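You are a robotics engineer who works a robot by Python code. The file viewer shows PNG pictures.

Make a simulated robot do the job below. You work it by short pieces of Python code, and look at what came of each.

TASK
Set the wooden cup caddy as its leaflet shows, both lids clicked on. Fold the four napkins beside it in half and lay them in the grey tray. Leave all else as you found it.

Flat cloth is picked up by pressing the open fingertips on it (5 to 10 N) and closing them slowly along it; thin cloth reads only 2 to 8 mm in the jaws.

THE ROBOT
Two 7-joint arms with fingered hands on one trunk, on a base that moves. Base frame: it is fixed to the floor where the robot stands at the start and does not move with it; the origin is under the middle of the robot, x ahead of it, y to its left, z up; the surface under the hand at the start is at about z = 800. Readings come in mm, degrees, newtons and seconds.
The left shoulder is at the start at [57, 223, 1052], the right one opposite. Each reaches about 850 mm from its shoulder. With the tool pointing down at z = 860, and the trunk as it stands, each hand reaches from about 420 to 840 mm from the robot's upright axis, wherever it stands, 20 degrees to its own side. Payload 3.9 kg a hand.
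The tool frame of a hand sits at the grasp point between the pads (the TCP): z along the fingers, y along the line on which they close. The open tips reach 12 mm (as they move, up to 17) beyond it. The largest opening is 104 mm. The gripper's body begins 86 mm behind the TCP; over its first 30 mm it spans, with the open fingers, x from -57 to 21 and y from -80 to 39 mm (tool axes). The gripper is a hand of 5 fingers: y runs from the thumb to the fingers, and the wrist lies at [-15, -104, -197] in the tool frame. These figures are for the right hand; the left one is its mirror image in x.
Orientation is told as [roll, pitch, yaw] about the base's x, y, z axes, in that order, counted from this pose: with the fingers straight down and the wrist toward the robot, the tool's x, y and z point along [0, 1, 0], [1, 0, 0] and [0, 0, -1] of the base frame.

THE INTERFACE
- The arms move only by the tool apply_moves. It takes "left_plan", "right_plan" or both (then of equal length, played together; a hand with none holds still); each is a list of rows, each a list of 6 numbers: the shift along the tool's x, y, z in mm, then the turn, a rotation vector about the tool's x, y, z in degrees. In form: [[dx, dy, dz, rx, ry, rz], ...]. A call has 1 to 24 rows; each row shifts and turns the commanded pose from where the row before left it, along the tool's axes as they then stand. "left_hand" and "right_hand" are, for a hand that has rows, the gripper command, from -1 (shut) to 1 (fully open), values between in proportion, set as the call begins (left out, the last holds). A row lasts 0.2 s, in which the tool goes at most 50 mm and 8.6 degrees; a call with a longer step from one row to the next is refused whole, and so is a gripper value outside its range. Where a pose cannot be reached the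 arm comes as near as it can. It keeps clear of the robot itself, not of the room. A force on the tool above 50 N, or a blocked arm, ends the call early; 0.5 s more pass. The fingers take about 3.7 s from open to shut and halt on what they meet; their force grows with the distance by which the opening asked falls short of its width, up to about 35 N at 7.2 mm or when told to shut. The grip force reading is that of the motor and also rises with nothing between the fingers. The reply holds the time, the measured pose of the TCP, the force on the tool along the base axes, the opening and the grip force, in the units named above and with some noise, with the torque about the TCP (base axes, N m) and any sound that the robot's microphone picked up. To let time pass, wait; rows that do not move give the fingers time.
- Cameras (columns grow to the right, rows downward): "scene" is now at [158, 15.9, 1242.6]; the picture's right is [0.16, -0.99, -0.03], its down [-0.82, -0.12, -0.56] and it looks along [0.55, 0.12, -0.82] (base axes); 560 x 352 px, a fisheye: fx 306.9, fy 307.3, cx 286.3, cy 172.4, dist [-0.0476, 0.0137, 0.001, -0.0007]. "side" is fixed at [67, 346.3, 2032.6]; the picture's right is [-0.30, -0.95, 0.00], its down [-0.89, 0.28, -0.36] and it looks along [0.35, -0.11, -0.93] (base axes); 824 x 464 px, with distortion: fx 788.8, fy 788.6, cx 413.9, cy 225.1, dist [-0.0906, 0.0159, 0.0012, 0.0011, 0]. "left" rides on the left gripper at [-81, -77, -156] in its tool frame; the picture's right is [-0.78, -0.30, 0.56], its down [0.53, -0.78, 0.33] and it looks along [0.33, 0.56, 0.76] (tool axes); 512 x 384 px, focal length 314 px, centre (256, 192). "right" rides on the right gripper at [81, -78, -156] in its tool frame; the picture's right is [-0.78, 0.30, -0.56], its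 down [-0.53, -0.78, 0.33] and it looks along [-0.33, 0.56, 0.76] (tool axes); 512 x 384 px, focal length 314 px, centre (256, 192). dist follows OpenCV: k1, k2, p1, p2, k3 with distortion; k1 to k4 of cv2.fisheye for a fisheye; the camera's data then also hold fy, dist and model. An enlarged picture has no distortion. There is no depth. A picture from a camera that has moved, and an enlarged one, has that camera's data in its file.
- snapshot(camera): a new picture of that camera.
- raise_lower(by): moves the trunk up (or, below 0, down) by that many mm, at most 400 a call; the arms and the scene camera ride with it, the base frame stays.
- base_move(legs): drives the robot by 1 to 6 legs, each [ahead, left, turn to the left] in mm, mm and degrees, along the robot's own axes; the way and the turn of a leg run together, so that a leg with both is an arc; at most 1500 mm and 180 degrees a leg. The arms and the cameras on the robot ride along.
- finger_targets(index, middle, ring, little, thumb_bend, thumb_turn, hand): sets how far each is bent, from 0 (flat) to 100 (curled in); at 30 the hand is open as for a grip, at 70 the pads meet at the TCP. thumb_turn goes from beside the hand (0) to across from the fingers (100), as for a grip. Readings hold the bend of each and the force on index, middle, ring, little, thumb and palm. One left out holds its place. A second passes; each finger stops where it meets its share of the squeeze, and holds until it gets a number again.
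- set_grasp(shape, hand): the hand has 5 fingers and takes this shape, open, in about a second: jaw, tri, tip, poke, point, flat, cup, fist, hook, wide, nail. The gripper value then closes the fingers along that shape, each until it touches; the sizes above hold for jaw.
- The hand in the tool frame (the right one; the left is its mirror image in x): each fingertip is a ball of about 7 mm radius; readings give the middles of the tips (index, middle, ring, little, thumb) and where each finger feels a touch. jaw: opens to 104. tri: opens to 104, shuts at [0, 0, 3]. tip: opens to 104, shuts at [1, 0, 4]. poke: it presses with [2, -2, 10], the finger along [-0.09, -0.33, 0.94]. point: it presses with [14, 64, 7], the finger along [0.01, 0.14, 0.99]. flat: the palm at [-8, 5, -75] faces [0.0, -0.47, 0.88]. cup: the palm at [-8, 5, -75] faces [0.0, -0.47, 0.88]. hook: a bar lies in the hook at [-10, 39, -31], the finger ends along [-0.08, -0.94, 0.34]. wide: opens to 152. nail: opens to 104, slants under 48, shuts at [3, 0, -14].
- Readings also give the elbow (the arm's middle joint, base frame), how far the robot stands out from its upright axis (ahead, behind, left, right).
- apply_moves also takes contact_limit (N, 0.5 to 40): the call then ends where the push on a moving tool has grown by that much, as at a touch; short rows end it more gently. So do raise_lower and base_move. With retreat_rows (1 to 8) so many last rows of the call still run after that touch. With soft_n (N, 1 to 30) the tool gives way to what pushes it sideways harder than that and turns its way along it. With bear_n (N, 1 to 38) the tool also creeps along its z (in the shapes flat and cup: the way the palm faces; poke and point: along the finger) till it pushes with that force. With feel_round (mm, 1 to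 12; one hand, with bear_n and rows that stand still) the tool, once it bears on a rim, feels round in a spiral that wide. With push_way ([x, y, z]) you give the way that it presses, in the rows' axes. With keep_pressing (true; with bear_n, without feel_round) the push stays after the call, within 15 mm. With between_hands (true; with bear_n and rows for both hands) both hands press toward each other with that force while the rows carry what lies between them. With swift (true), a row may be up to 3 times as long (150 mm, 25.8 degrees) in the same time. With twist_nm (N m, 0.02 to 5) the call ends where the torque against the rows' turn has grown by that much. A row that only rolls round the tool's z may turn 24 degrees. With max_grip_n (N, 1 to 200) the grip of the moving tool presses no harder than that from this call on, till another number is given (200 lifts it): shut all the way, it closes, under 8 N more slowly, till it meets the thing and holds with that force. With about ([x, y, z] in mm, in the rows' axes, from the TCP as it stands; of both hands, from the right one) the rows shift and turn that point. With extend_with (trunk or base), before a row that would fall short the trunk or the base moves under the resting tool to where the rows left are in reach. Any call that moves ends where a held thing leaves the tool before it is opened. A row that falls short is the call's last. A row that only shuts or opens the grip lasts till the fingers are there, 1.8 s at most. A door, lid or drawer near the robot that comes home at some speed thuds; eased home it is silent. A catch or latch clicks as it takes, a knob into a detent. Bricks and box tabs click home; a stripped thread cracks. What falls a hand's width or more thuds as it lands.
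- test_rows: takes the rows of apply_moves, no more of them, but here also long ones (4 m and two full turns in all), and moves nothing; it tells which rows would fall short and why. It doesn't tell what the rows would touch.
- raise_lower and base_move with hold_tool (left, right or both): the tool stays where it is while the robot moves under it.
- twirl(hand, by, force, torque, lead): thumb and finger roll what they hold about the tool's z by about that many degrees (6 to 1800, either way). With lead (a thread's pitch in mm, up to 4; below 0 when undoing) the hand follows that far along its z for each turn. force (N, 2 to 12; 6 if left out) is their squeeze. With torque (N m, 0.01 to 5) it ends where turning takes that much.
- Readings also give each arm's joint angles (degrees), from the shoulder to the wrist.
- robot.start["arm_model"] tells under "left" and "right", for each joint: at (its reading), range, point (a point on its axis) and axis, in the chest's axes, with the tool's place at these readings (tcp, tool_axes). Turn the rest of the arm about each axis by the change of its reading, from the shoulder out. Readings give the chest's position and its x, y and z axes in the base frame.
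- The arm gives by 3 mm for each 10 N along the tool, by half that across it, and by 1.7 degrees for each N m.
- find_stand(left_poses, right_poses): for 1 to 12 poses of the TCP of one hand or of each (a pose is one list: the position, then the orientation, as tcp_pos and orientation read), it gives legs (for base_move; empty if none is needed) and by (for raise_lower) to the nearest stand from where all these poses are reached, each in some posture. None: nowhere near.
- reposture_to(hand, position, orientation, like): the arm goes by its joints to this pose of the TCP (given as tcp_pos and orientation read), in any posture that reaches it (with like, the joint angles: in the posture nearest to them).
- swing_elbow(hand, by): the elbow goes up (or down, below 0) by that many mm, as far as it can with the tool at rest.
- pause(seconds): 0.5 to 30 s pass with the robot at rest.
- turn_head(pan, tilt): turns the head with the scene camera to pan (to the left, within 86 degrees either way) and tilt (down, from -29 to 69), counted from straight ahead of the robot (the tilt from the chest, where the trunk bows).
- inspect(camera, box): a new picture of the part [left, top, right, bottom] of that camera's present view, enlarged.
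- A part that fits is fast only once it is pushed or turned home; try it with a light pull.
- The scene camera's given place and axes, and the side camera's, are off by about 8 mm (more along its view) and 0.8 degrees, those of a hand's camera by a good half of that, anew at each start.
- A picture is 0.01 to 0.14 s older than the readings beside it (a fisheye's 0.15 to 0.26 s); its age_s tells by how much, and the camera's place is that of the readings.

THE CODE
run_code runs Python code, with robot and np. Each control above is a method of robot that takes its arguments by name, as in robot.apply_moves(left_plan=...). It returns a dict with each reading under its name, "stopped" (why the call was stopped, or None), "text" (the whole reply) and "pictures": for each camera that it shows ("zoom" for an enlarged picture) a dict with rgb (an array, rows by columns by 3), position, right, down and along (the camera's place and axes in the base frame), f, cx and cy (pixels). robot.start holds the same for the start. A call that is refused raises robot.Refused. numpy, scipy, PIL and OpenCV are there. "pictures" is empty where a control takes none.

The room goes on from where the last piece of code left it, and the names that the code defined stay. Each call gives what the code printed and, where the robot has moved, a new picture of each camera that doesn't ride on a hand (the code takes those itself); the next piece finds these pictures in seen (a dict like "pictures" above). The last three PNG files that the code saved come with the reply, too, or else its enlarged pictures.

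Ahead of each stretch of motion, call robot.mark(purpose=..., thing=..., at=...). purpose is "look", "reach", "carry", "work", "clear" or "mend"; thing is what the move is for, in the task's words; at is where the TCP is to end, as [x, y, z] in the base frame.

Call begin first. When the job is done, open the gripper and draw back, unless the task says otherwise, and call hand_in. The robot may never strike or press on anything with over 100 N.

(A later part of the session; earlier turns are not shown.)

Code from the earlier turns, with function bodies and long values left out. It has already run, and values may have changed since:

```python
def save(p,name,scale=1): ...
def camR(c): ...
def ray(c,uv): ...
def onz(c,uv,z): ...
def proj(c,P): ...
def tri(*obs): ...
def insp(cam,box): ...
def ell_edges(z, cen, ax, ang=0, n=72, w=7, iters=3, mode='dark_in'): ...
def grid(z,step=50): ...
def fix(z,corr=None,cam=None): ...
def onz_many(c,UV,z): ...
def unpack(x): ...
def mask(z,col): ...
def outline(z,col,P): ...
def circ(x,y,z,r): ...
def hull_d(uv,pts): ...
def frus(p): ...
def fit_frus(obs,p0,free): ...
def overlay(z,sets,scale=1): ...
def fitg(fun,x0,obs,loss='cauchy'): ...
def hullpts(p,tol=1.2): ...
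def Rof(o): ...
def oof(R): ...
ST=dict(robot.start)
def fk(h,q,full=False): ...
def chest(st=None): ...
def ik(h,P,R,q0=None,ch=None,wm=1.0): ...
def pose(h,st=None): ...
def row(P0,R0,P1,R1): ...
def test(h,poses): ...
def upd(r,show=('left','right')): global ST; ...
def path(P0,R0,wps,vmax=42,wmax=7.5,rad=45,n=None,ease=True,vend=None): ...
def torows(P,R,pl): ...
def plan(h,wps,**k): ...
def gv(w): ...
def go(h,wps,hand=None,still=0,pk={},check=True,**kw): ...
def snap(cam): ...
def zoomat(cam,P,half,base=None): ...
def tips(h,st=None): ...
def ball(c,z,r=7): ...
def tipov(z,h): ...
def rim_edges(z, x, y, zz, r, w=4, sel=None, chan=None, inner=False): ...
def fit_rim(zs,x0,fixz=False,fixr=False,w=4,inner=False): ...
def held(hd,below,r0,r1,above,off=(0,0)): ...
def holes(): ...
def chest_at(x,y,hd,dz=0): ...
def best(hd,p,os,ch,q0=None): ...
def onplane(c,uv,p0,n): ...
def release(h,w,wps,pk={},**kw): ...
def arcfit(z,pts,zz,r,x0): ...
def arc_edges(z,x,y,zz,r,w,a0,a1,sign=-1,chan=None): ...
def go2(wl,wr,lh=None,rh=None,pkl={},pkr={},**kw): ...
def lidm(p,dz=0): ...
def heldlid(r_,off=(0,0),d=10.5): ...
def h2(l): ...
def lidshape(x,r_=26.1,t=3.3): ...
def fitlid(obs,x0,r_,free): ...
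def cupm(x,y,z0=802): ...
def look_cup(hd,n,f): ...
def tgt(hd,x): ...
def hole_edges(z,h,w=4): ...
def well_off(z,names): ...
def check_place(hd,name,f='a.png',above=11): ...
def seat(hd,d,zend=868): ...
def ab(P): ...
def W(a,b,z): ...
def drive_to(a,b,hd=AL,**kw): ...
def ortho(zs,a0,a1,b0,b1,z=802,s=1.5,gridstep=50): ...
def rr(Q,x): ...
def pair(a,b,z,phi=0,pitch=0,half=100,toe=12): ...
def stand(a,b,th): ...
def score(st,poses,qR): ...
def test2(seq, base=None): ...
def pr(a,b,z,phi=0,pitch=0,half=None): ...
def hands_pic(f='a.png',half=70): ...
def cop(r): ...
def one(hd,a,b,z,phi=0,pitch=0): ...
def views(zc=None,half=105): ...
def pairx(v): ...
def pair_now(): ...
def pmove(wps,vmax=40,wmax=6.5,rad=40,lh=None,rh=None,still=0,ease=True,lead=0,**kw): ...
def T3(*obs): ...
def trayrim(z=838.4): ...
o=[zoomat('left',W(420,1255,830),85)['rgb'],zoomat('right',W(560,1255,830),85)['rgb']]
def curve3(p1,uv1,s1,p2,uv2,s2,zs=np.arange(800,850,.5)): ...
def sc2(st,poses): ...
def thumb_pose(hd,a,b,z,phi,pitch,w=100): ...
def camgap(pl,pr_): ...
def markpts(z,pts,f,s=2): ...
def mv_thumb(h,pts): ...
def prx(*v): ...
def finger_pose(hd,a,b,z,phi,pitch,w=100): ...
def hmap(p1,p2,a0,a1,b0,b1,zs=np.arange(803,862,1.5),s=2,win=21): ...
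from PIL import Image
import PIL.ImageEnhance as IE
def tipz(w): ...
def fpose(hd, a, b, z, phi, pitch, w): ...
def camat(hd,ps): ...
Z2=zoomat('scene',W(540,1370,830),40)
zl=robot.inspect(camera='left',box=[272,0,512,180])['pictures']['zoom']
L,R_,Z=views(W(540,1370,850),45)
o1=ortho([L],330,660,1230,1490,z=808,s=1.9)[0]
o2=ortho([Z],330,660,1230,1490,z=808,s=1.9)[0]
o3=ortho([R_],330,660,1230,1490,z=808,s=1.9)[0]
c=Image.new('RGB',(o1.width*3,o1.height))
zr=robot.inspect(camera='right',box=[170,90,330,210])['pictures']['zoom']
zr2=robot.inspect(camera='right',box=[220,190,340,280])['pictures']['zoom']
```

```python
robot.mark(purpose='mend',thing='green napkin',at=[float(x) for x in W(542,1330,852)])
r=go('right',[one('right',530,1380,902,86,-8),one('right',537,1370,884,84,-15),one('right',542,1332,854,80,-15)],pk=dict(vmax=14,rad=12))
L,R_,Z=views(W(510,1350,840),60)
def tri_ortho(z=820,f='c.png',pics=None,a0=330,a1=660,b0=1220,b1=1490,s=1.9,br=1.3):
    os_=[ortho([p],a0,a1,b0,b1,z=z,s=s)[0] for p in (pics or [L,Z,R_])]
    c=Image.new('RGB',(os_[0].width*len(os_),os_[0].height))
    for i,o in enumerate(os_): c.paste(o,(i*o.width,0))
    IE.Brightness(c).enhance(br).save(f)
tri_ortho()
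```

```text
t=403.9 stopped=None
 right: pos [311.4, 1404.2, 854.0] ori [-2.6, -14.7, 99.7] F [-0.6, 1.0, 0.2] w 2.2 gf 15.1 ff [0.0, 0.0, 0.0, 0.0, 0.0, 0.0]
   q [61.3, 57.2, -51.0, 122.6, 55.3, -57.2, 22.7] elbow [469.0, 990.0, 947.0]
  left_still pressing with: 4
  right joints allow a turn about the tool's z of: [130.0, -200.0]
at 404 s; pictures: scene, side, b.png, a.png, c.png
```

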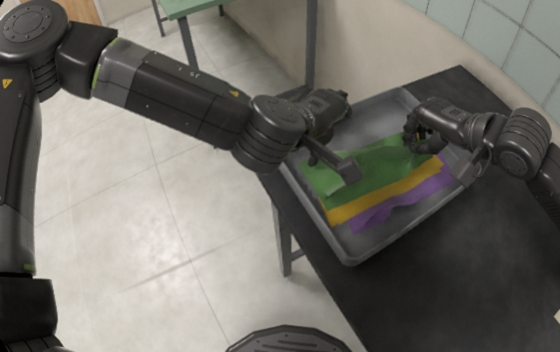

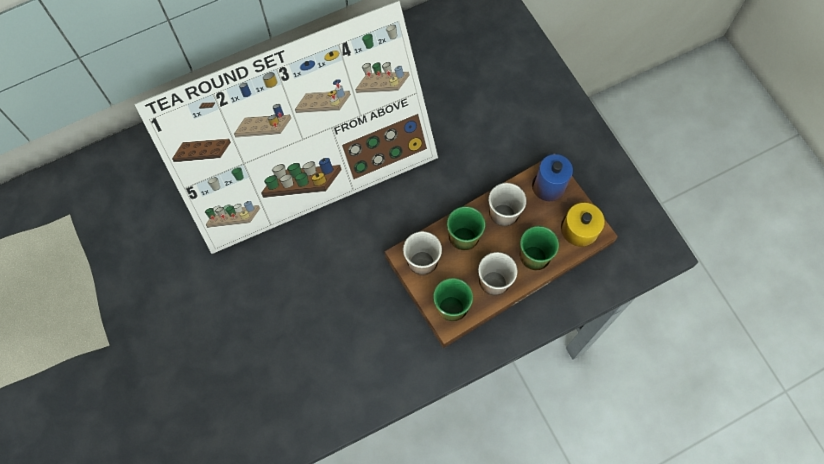

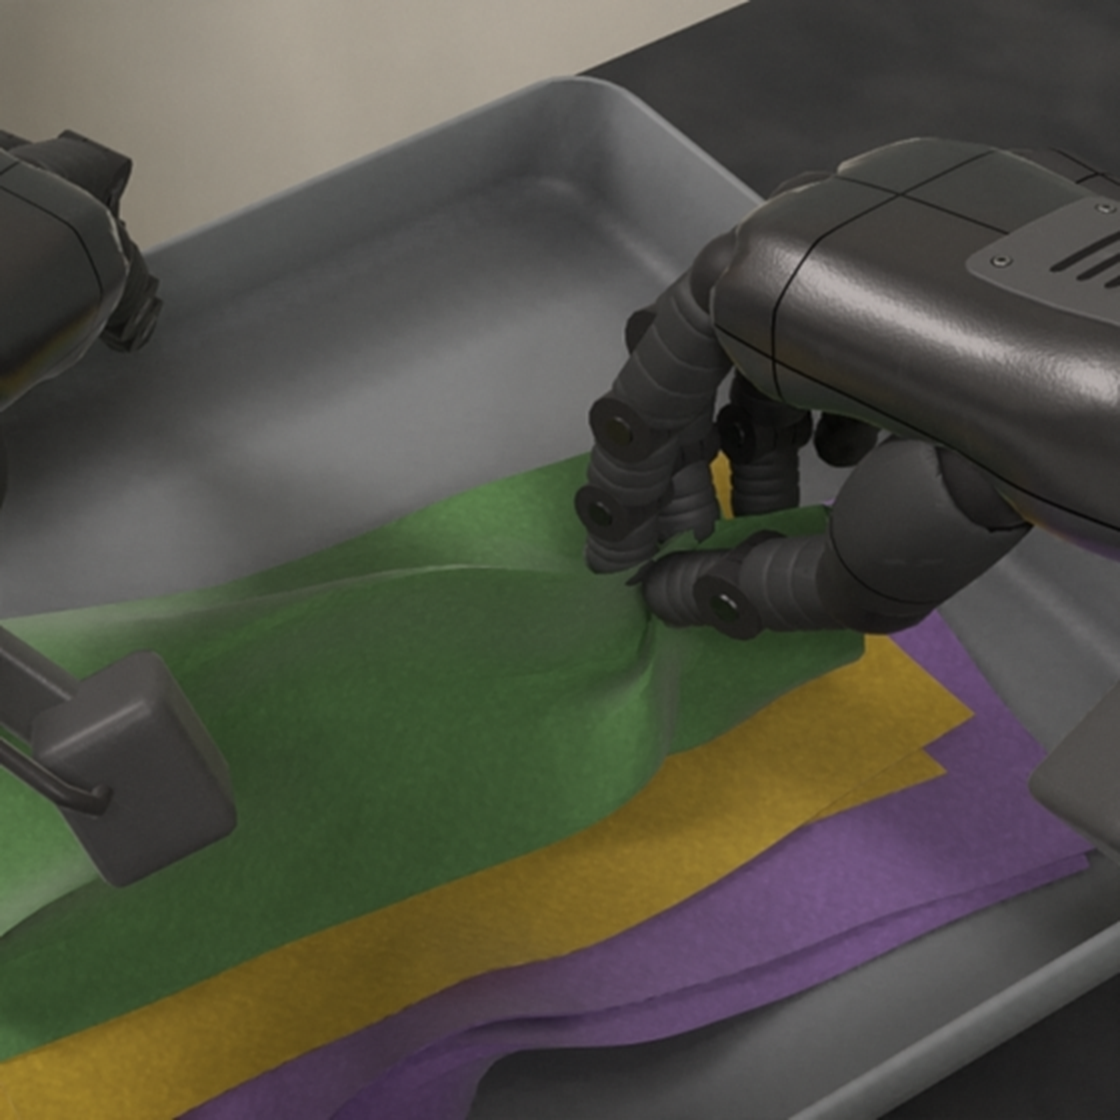

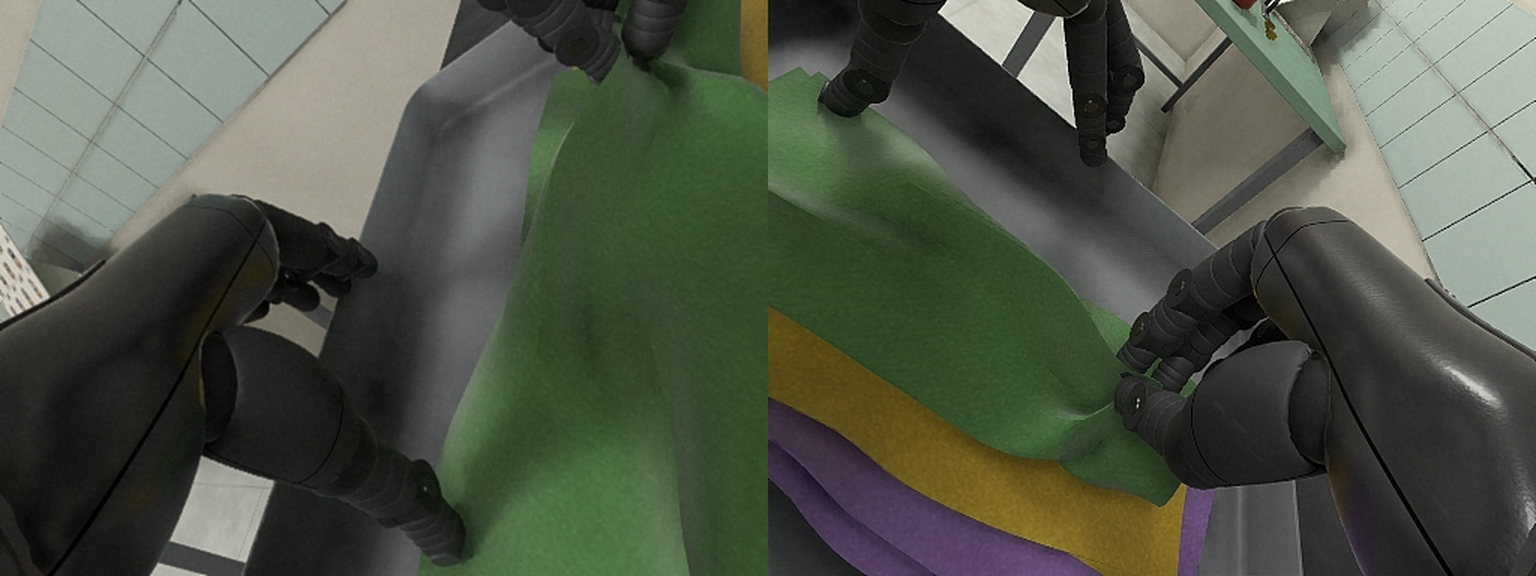

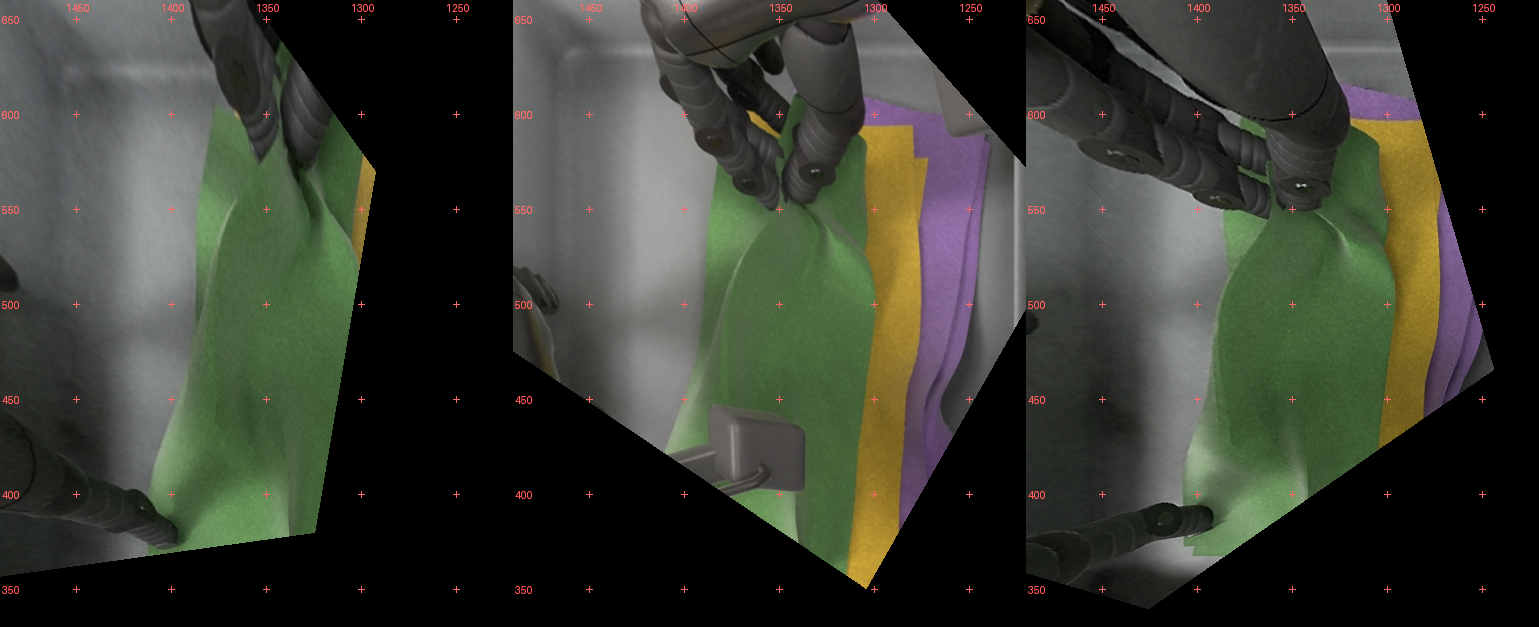

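```python
zl=insp('left',[310,10,450,115]); zl2=insp('left',[280,90,440,210])
IE.Brightness(Image.fromarray(np.hstack([zl['rgb'],zl2['rgb']])).resize((1600,600),Image.LANCZOS)).enhance(1.9).save('a.png')
Z2=zoomat('scene',W(545,1355,830),30); IE.Brightness(Image.fromarray(Z2['rgb']).resize((1120,1120),Image.LANCZOS)).enhance(1.6).save('b.png')
zr=insp('right',[180,170,340,290]); IE.Brightness(Image.fromarray(zr['rgb']).resize((1024,768),Image.LANCZOS)).enhance(1.9).save('c.png')
```

```text
at 404 s; pictures: a.png, b.png, c.png
```

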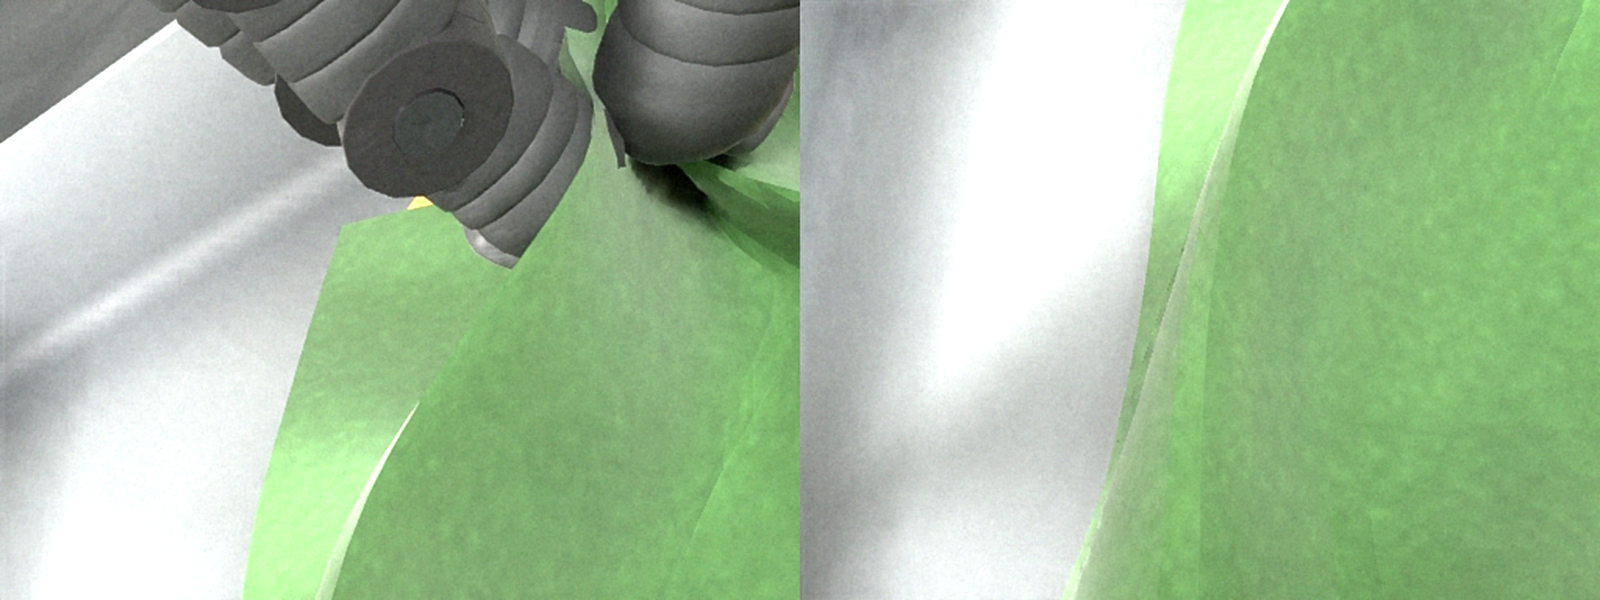

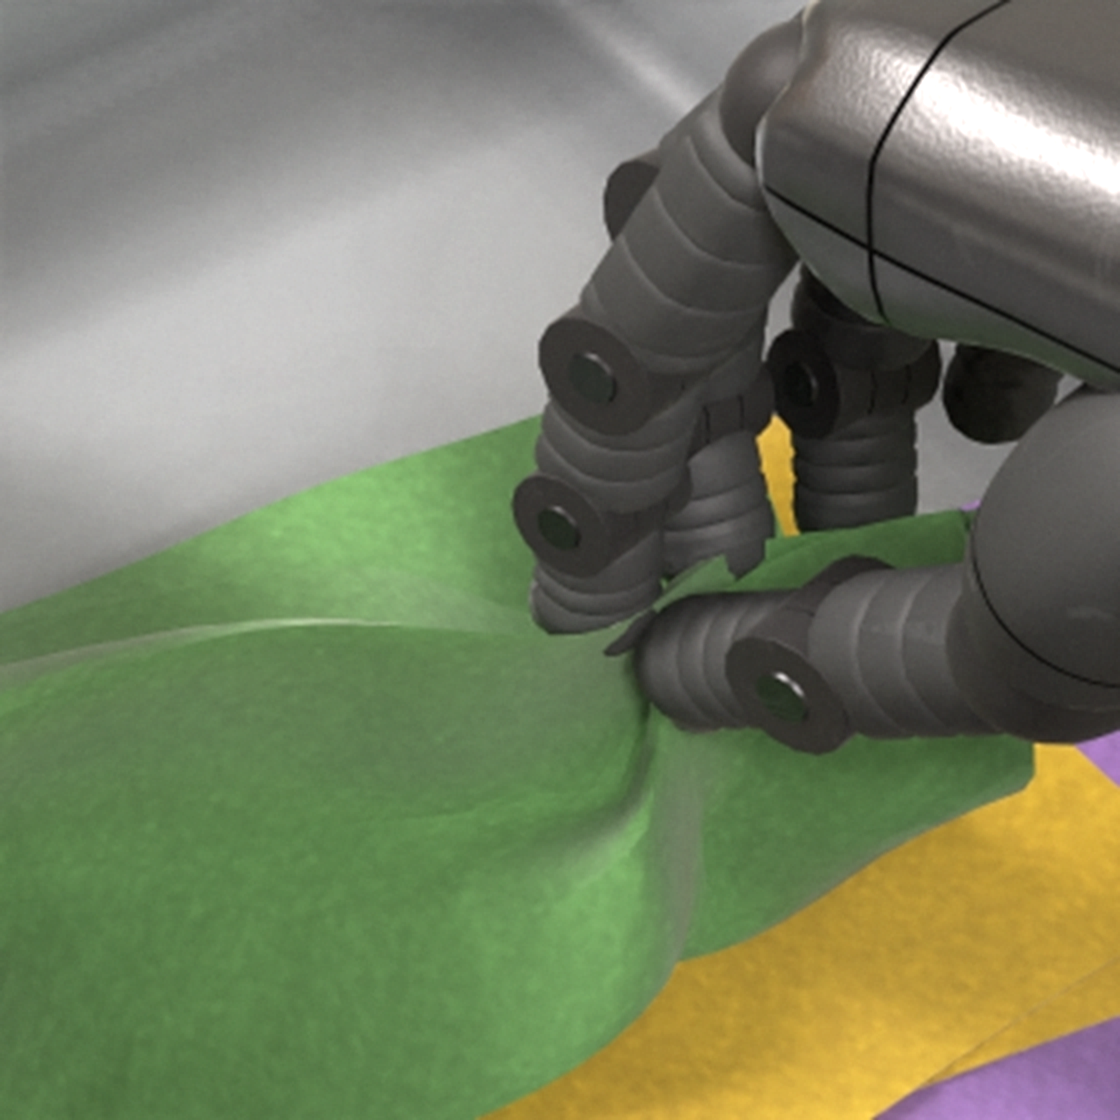

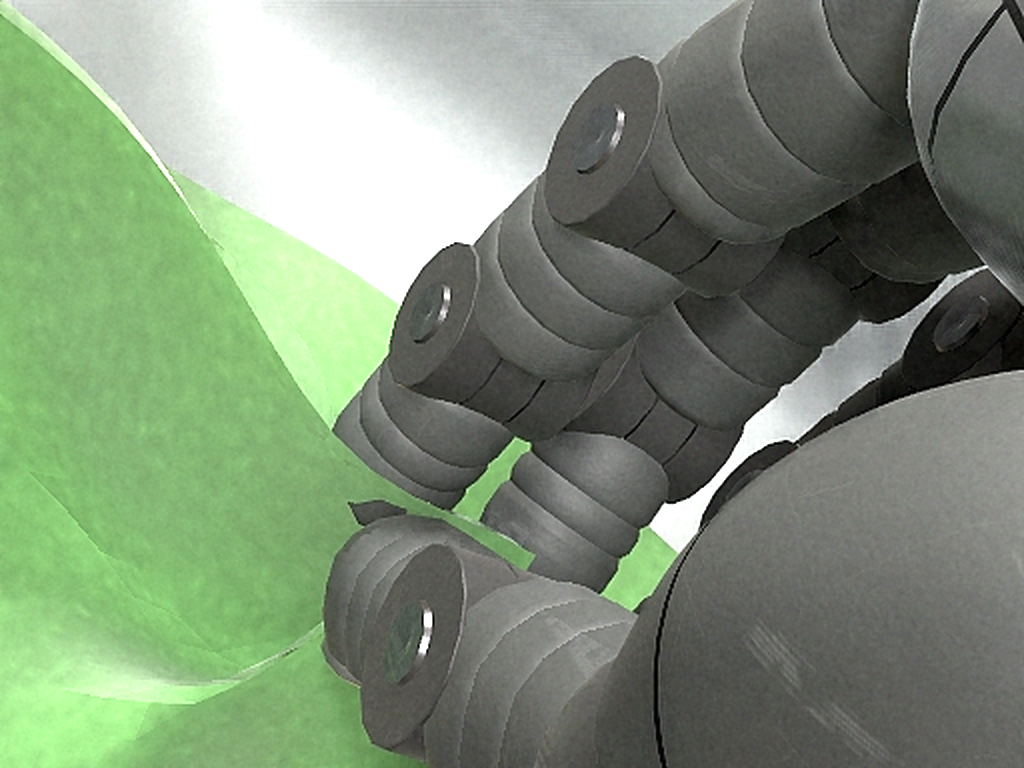

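```python
robot.mark(purpose='mend',thing='green napkin',at=[float(x) for x in W(543,1322,843)])
r=go('right',[one('right',543,1322,843,80,-10)],pk=dict(vmax=8))
robot.mark(purpose='clear',thing='green napkin',at=[float(x) for x in W(560,1290,910)])
P0,R0=pose('right')
ps=[one('right',543,1322-1.5*i,843,80,-10) for i in range(1,8)]
rows=torows(P0,R0,ps); 
rows+=torows(*ps[-1],path(*ps[-1],[one('right',546,1305,875,80,-5),one('right',575,1280,915,80,5)],vmax=25))
r=upd(robot.apply_moves(right_plan=rows,right_hand=gv(60)),('right',))
L,R_,Z=views(W(500,1350,830),60); tri_ortho()
```

```text
t=405.2 stopped=None
 right: pos [312.1, 1394.6, 842.7] ori [-1.7, -10.0, 100.0] F [-0.6, 1.0, 0.6] w 2.2 gf 15.3 ff [0.0, 0.0, 0.1, 0.1, 0.0, 0.1]
   q [62.3, 56.9, -52.2, 121.3, 58.7, -60.5, 20.9] elbow [469.0, 993.0, 950.0]
  left_still pressing with: 4
  right joints allow a turn about the tool's z of: [130.0, -200.0]
t=408.2 stopped=None
 right: pos [350.8, 1358.4, 915.8] ori [0.8, 5.1, 99.8] F [-0.2, 0.9, 0.0] w 59.0 gf 0.0 ff [0.0, 0.0, 0.0, 0.1, 0.0, 0.0]
   q [79.0, 56.5, -51.0, 112.9, 80.5, -83.2, 14.2] elbow [479.0, 1016.0, 999.0]
  left_still pressing with: 4
  right joints allow a turn about the tool's z of: [170.0, -170.0]
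at 408 s; pictures: scene, side, b.png, a.png, c.png
```

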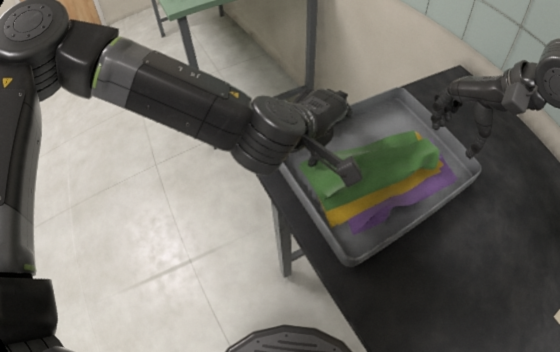

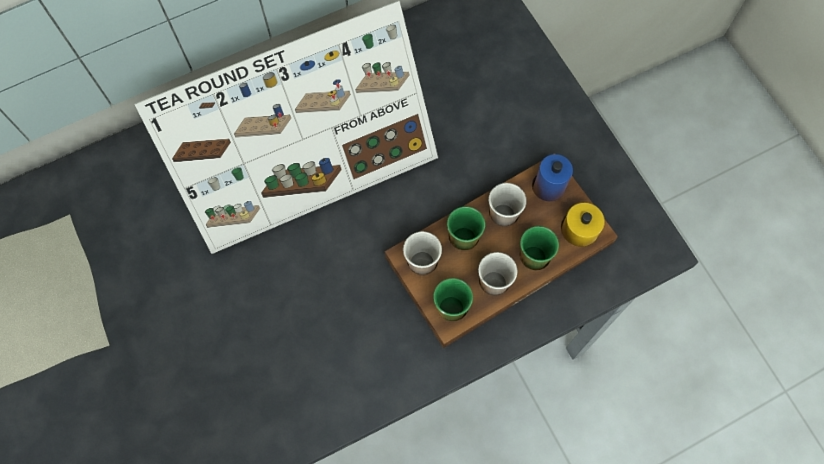

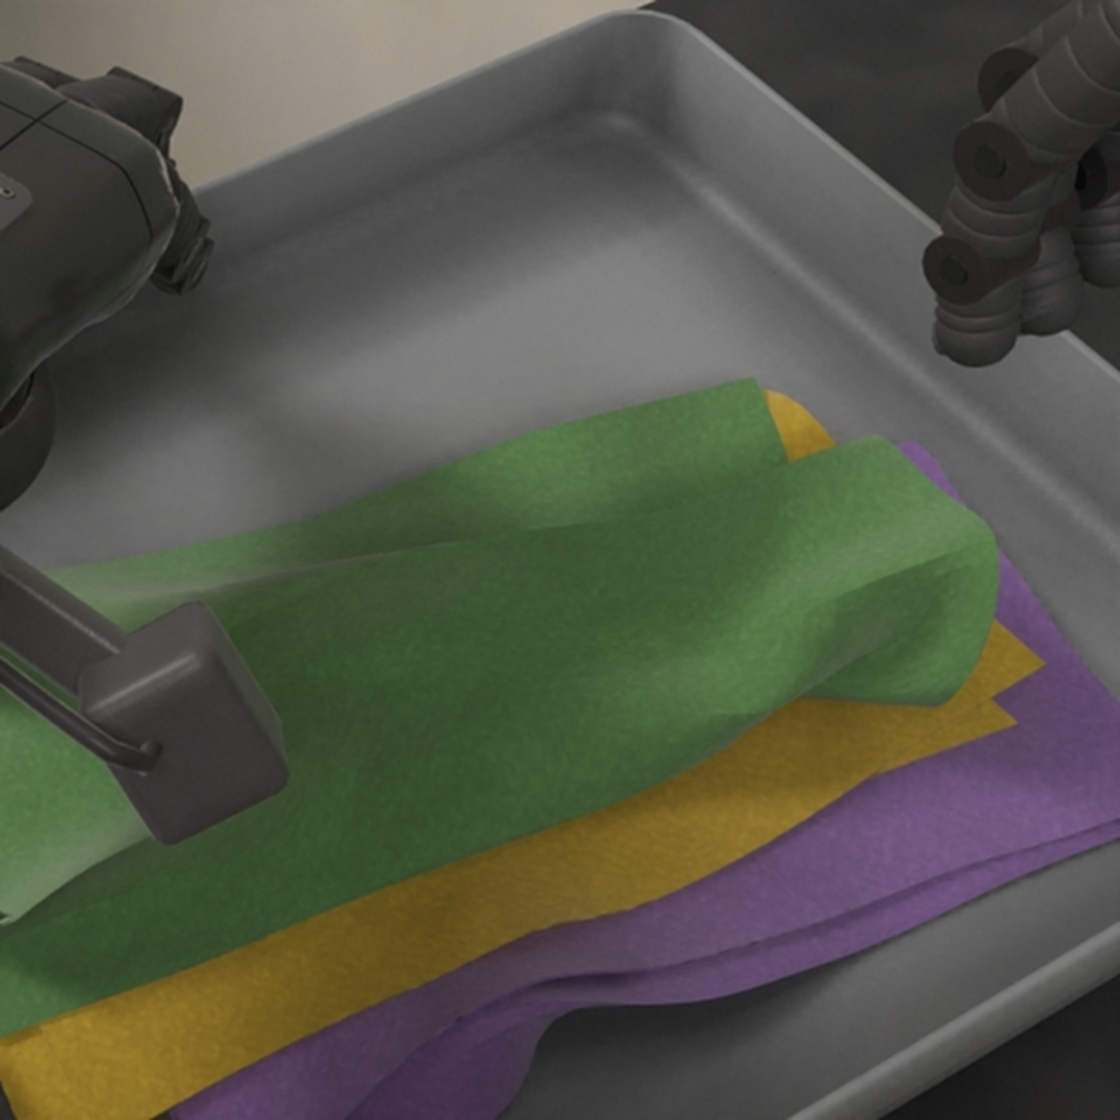

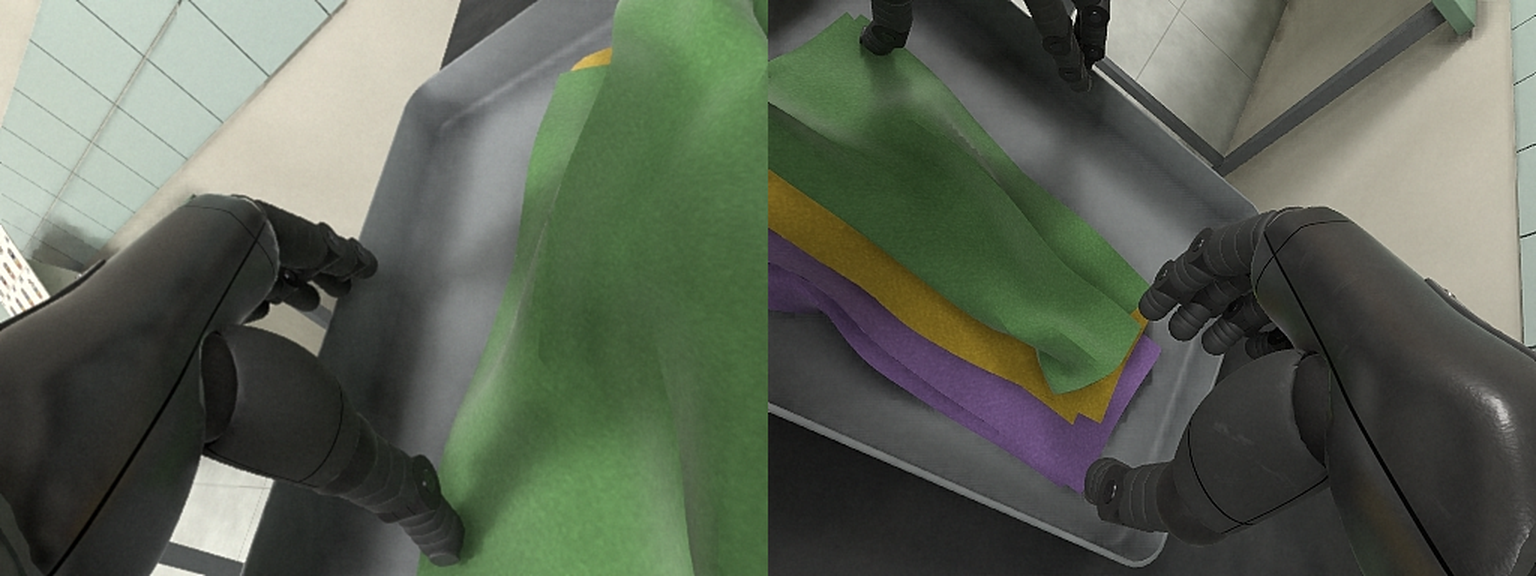

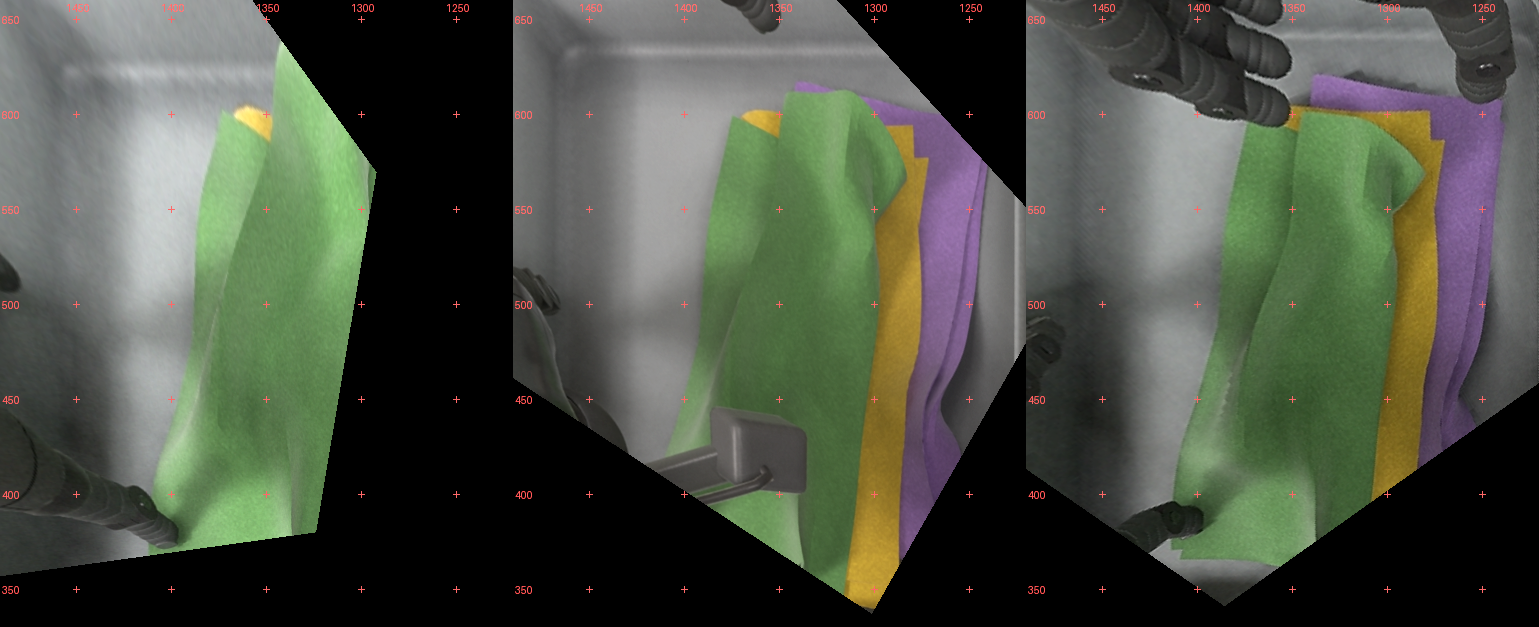

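```python
print(T3((Z,(880,436),2),(R_,(1141-768,323),1.5)), T3((Z,(752,378),2),(L,(556,74),1.5)), T3((Z,(945,705),2),(R_,(1056-768,395),1.5)))
def tip_pose(hd,i,a,b,z,phi,pitch):
    _,Rm=one(hd,a,b,z,phi,pitch); off=np.array(ST[hd+'_fingertips'][i]); return (W(a,b,z)-Rm@off,Rm)
wp=[tip_pose('right',1,566,1366,868,72,20),tip_pose('right',1,565,1360,839,72,22),tip_pose('right',1,558,1335,835,72,24),tip_pose('right',1,554,1316,832,72,24)]
robot.mark(purpose='work',thing='green napkin',at=[float(x) for x in wp[-1][0]])
r=go('right',wp,pk=dict(vmax=13,rad=10))
t=tips('right'); print(np.c_[ab(t),t[:,2]].round())
L,R_,Z=views(W(500,1350,830),60); tri_ortho()
```

```text
(array([ 594., 1337.,  838.]), array([0.1, 0.1])) (array([ 594., 1372.,  824.]), array([0.2, 0.2])) (array([ 572., 1283.,  814.]), array([1.4, 1.4]))
t=411.4 stopped=None
 right: pos [315.8, 1357.7, 850.2] ori [4.3, 23.7, 92.6] F [-0.3, 0.6, 0.2] w 59.0 gf 0.0 ff [0.0, 0.1, 0.0, 0.0, 0.0, 0.0]
   q [78.8, 45.3, -59.4, 105.6, 77.3, -95.0, 26.7] elbow [461.0, 1077.0, 979.0]
  left_still pressing with: 4
  right joints allow a turn about the tool's z of: [150.0, -120.0]
[[ 538. 1319.  832.]
 [ 554. 1316.  832.]
 [ 572. 1314.  833.]
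 [ 588. 1318.  843.]
 [ 536. 1250.  863.]]
at 412 s; pictures: scene, side, b.png, a.png, c.png
```

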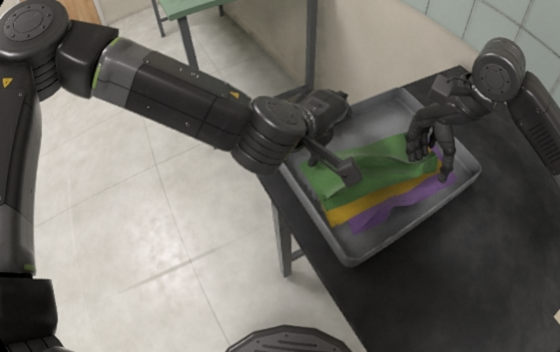

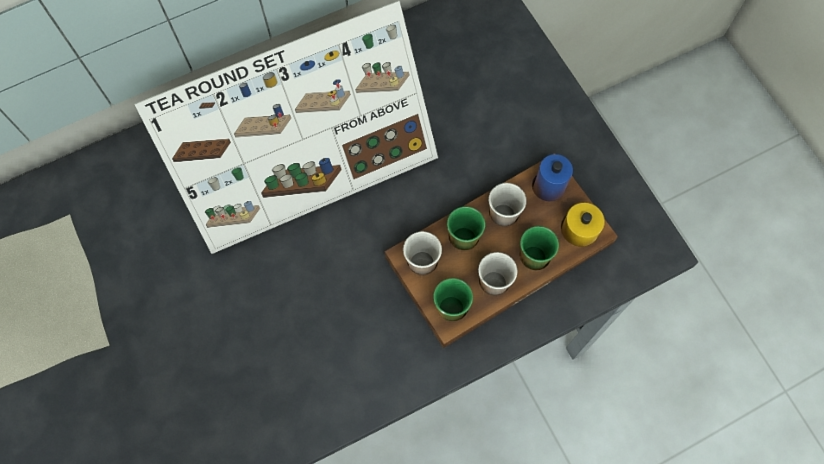

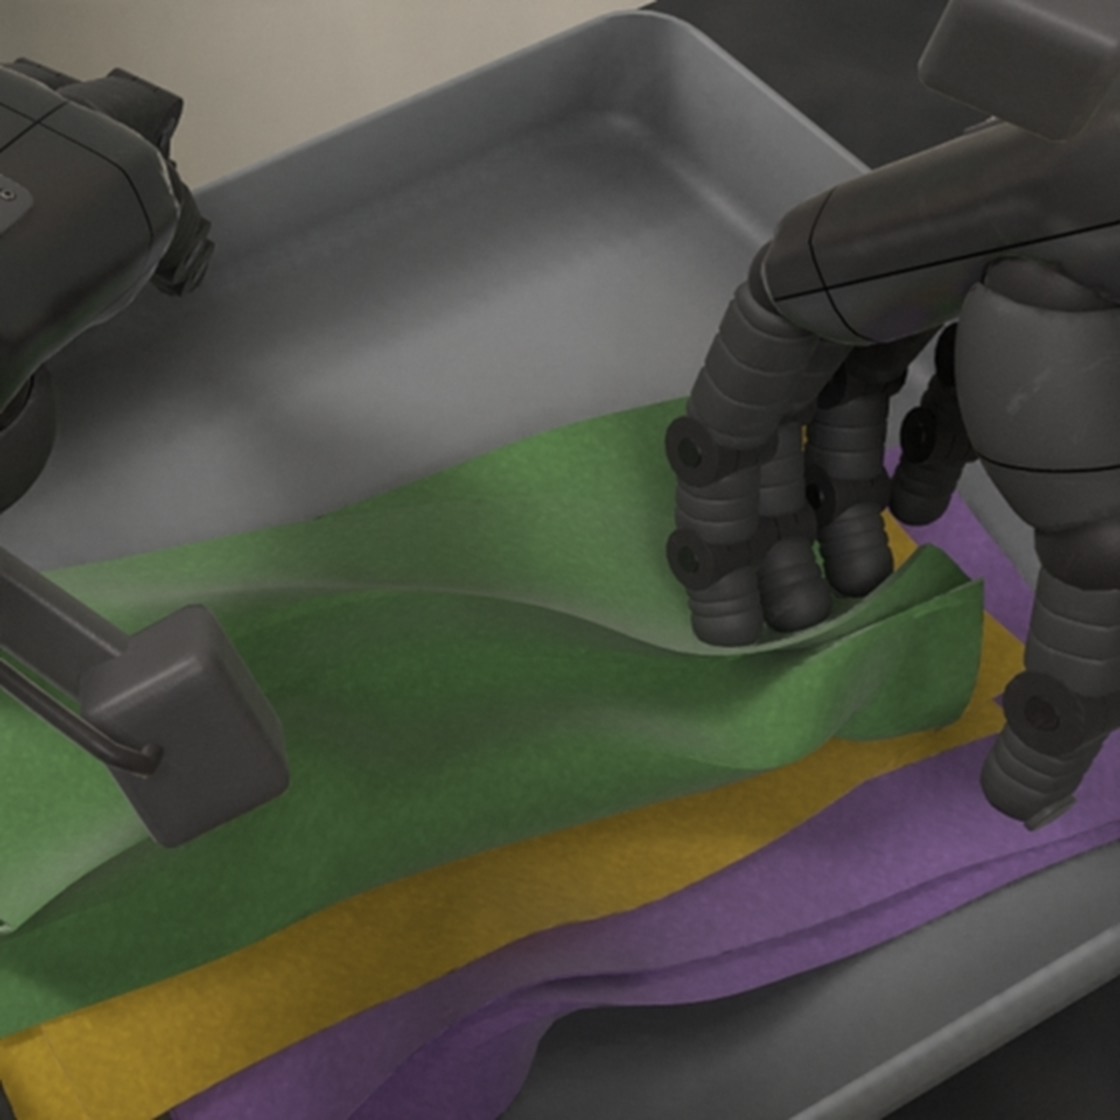

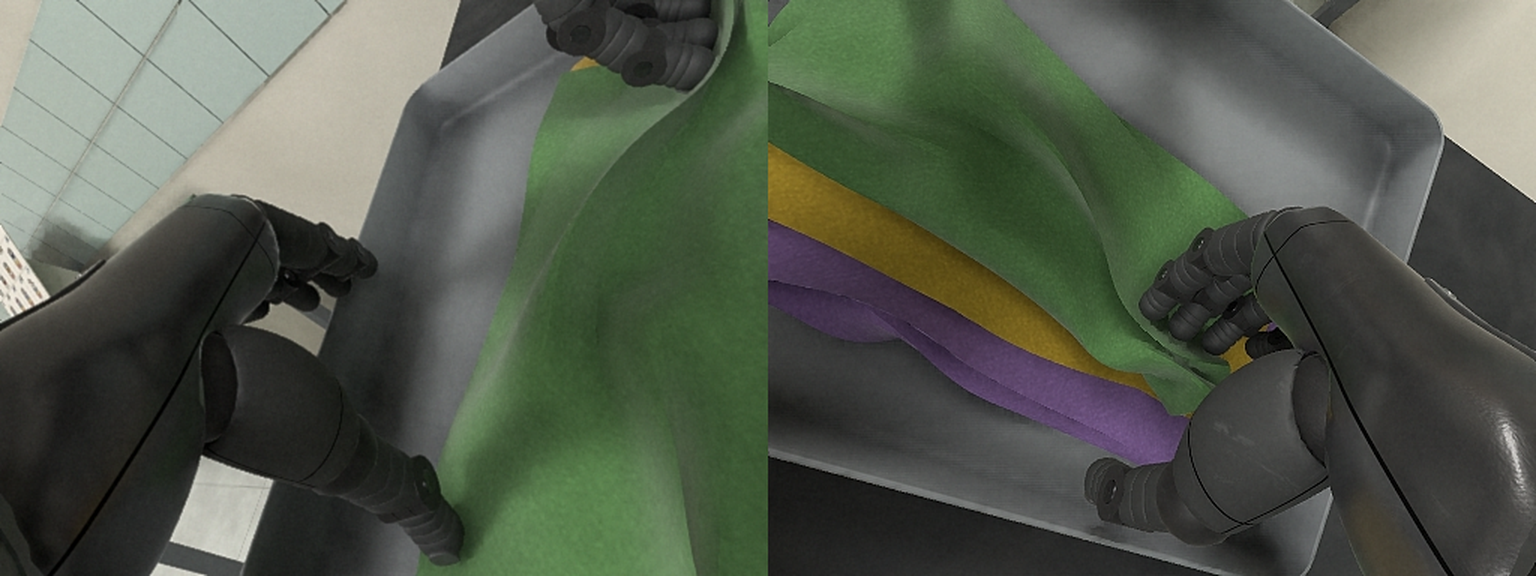

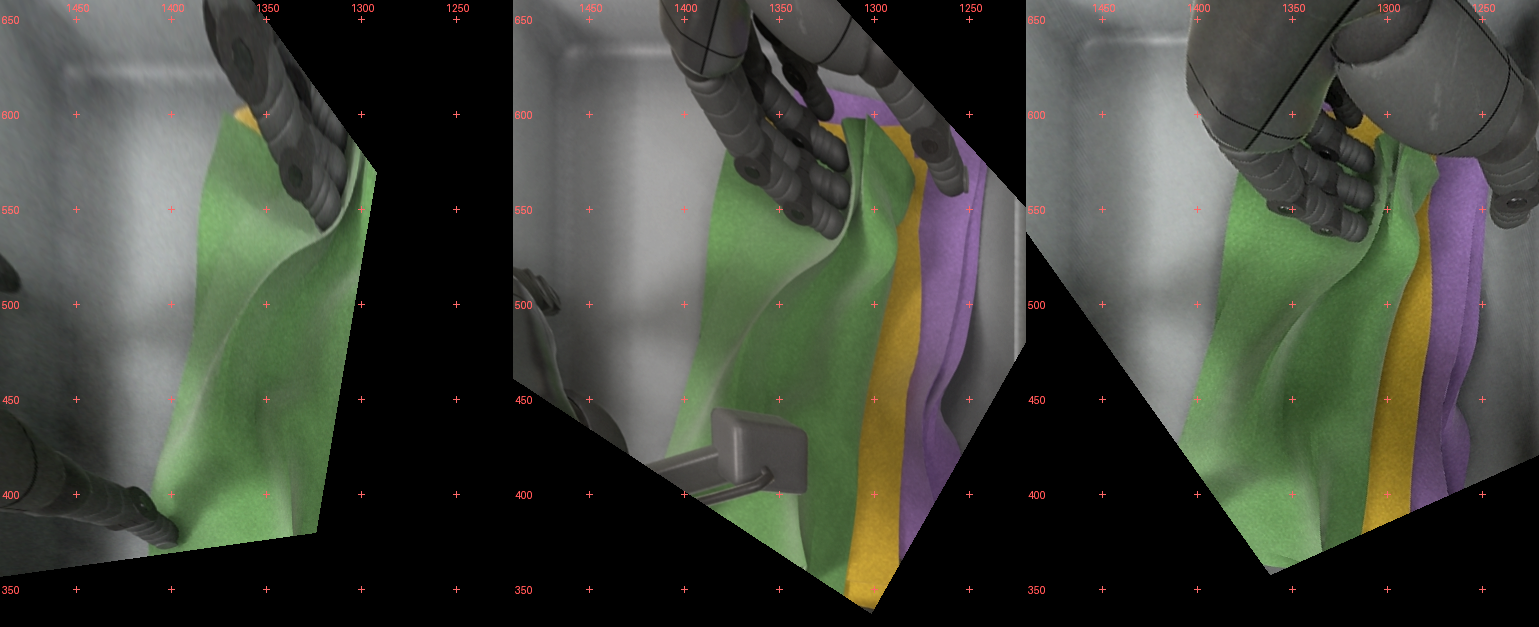

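```python
wp=[tip_pose('right',1,548,1290,831,72,26),tip_pose('right',1,545,1276,836,72,26),tip_pose('right',1,560,1268,880,72,20)]
robot.mark(purpose='work',thing='green napkin',at=[float(x) for x in wp[-1][0]])
r=go('right',wp,pk=dict(vmax=10,rad=10))
t=tips('right'); print(np.c_[ab(t),t[:,2]].round())
L,R_,Z=views(W(500,1350,830),60); tri_ortho()
```

```text
t=414.1 stopped=None
 right: pos [329.4, 1310.5, 896.8] ori [3.7, 19.6, 92.3] F [-0.2, 0.7, -0.1] w 59.3 gf 0.0 ff [0.1, 0.1, 0.0, 0.0, 0.0, 0.0]
   q [79.8, 54.7, -53.1, 115.7, 83.0, -96.5, 27.9] elbow [477.0, 1027.0, 998.0]
  left_still pressing with: 4
  right joints allow a turn about the tool's z of: [160.0, -170.0]
[[ 544. 1271.  881.]
 [ 560. 1268.  881.]
 [ 577. 1267.  882.]
 [ 593. 1270.  893.]
 [ 541. 1200.  907.]]
at 414 s; pictures: scene, side, b.png, a.png, c.png
```

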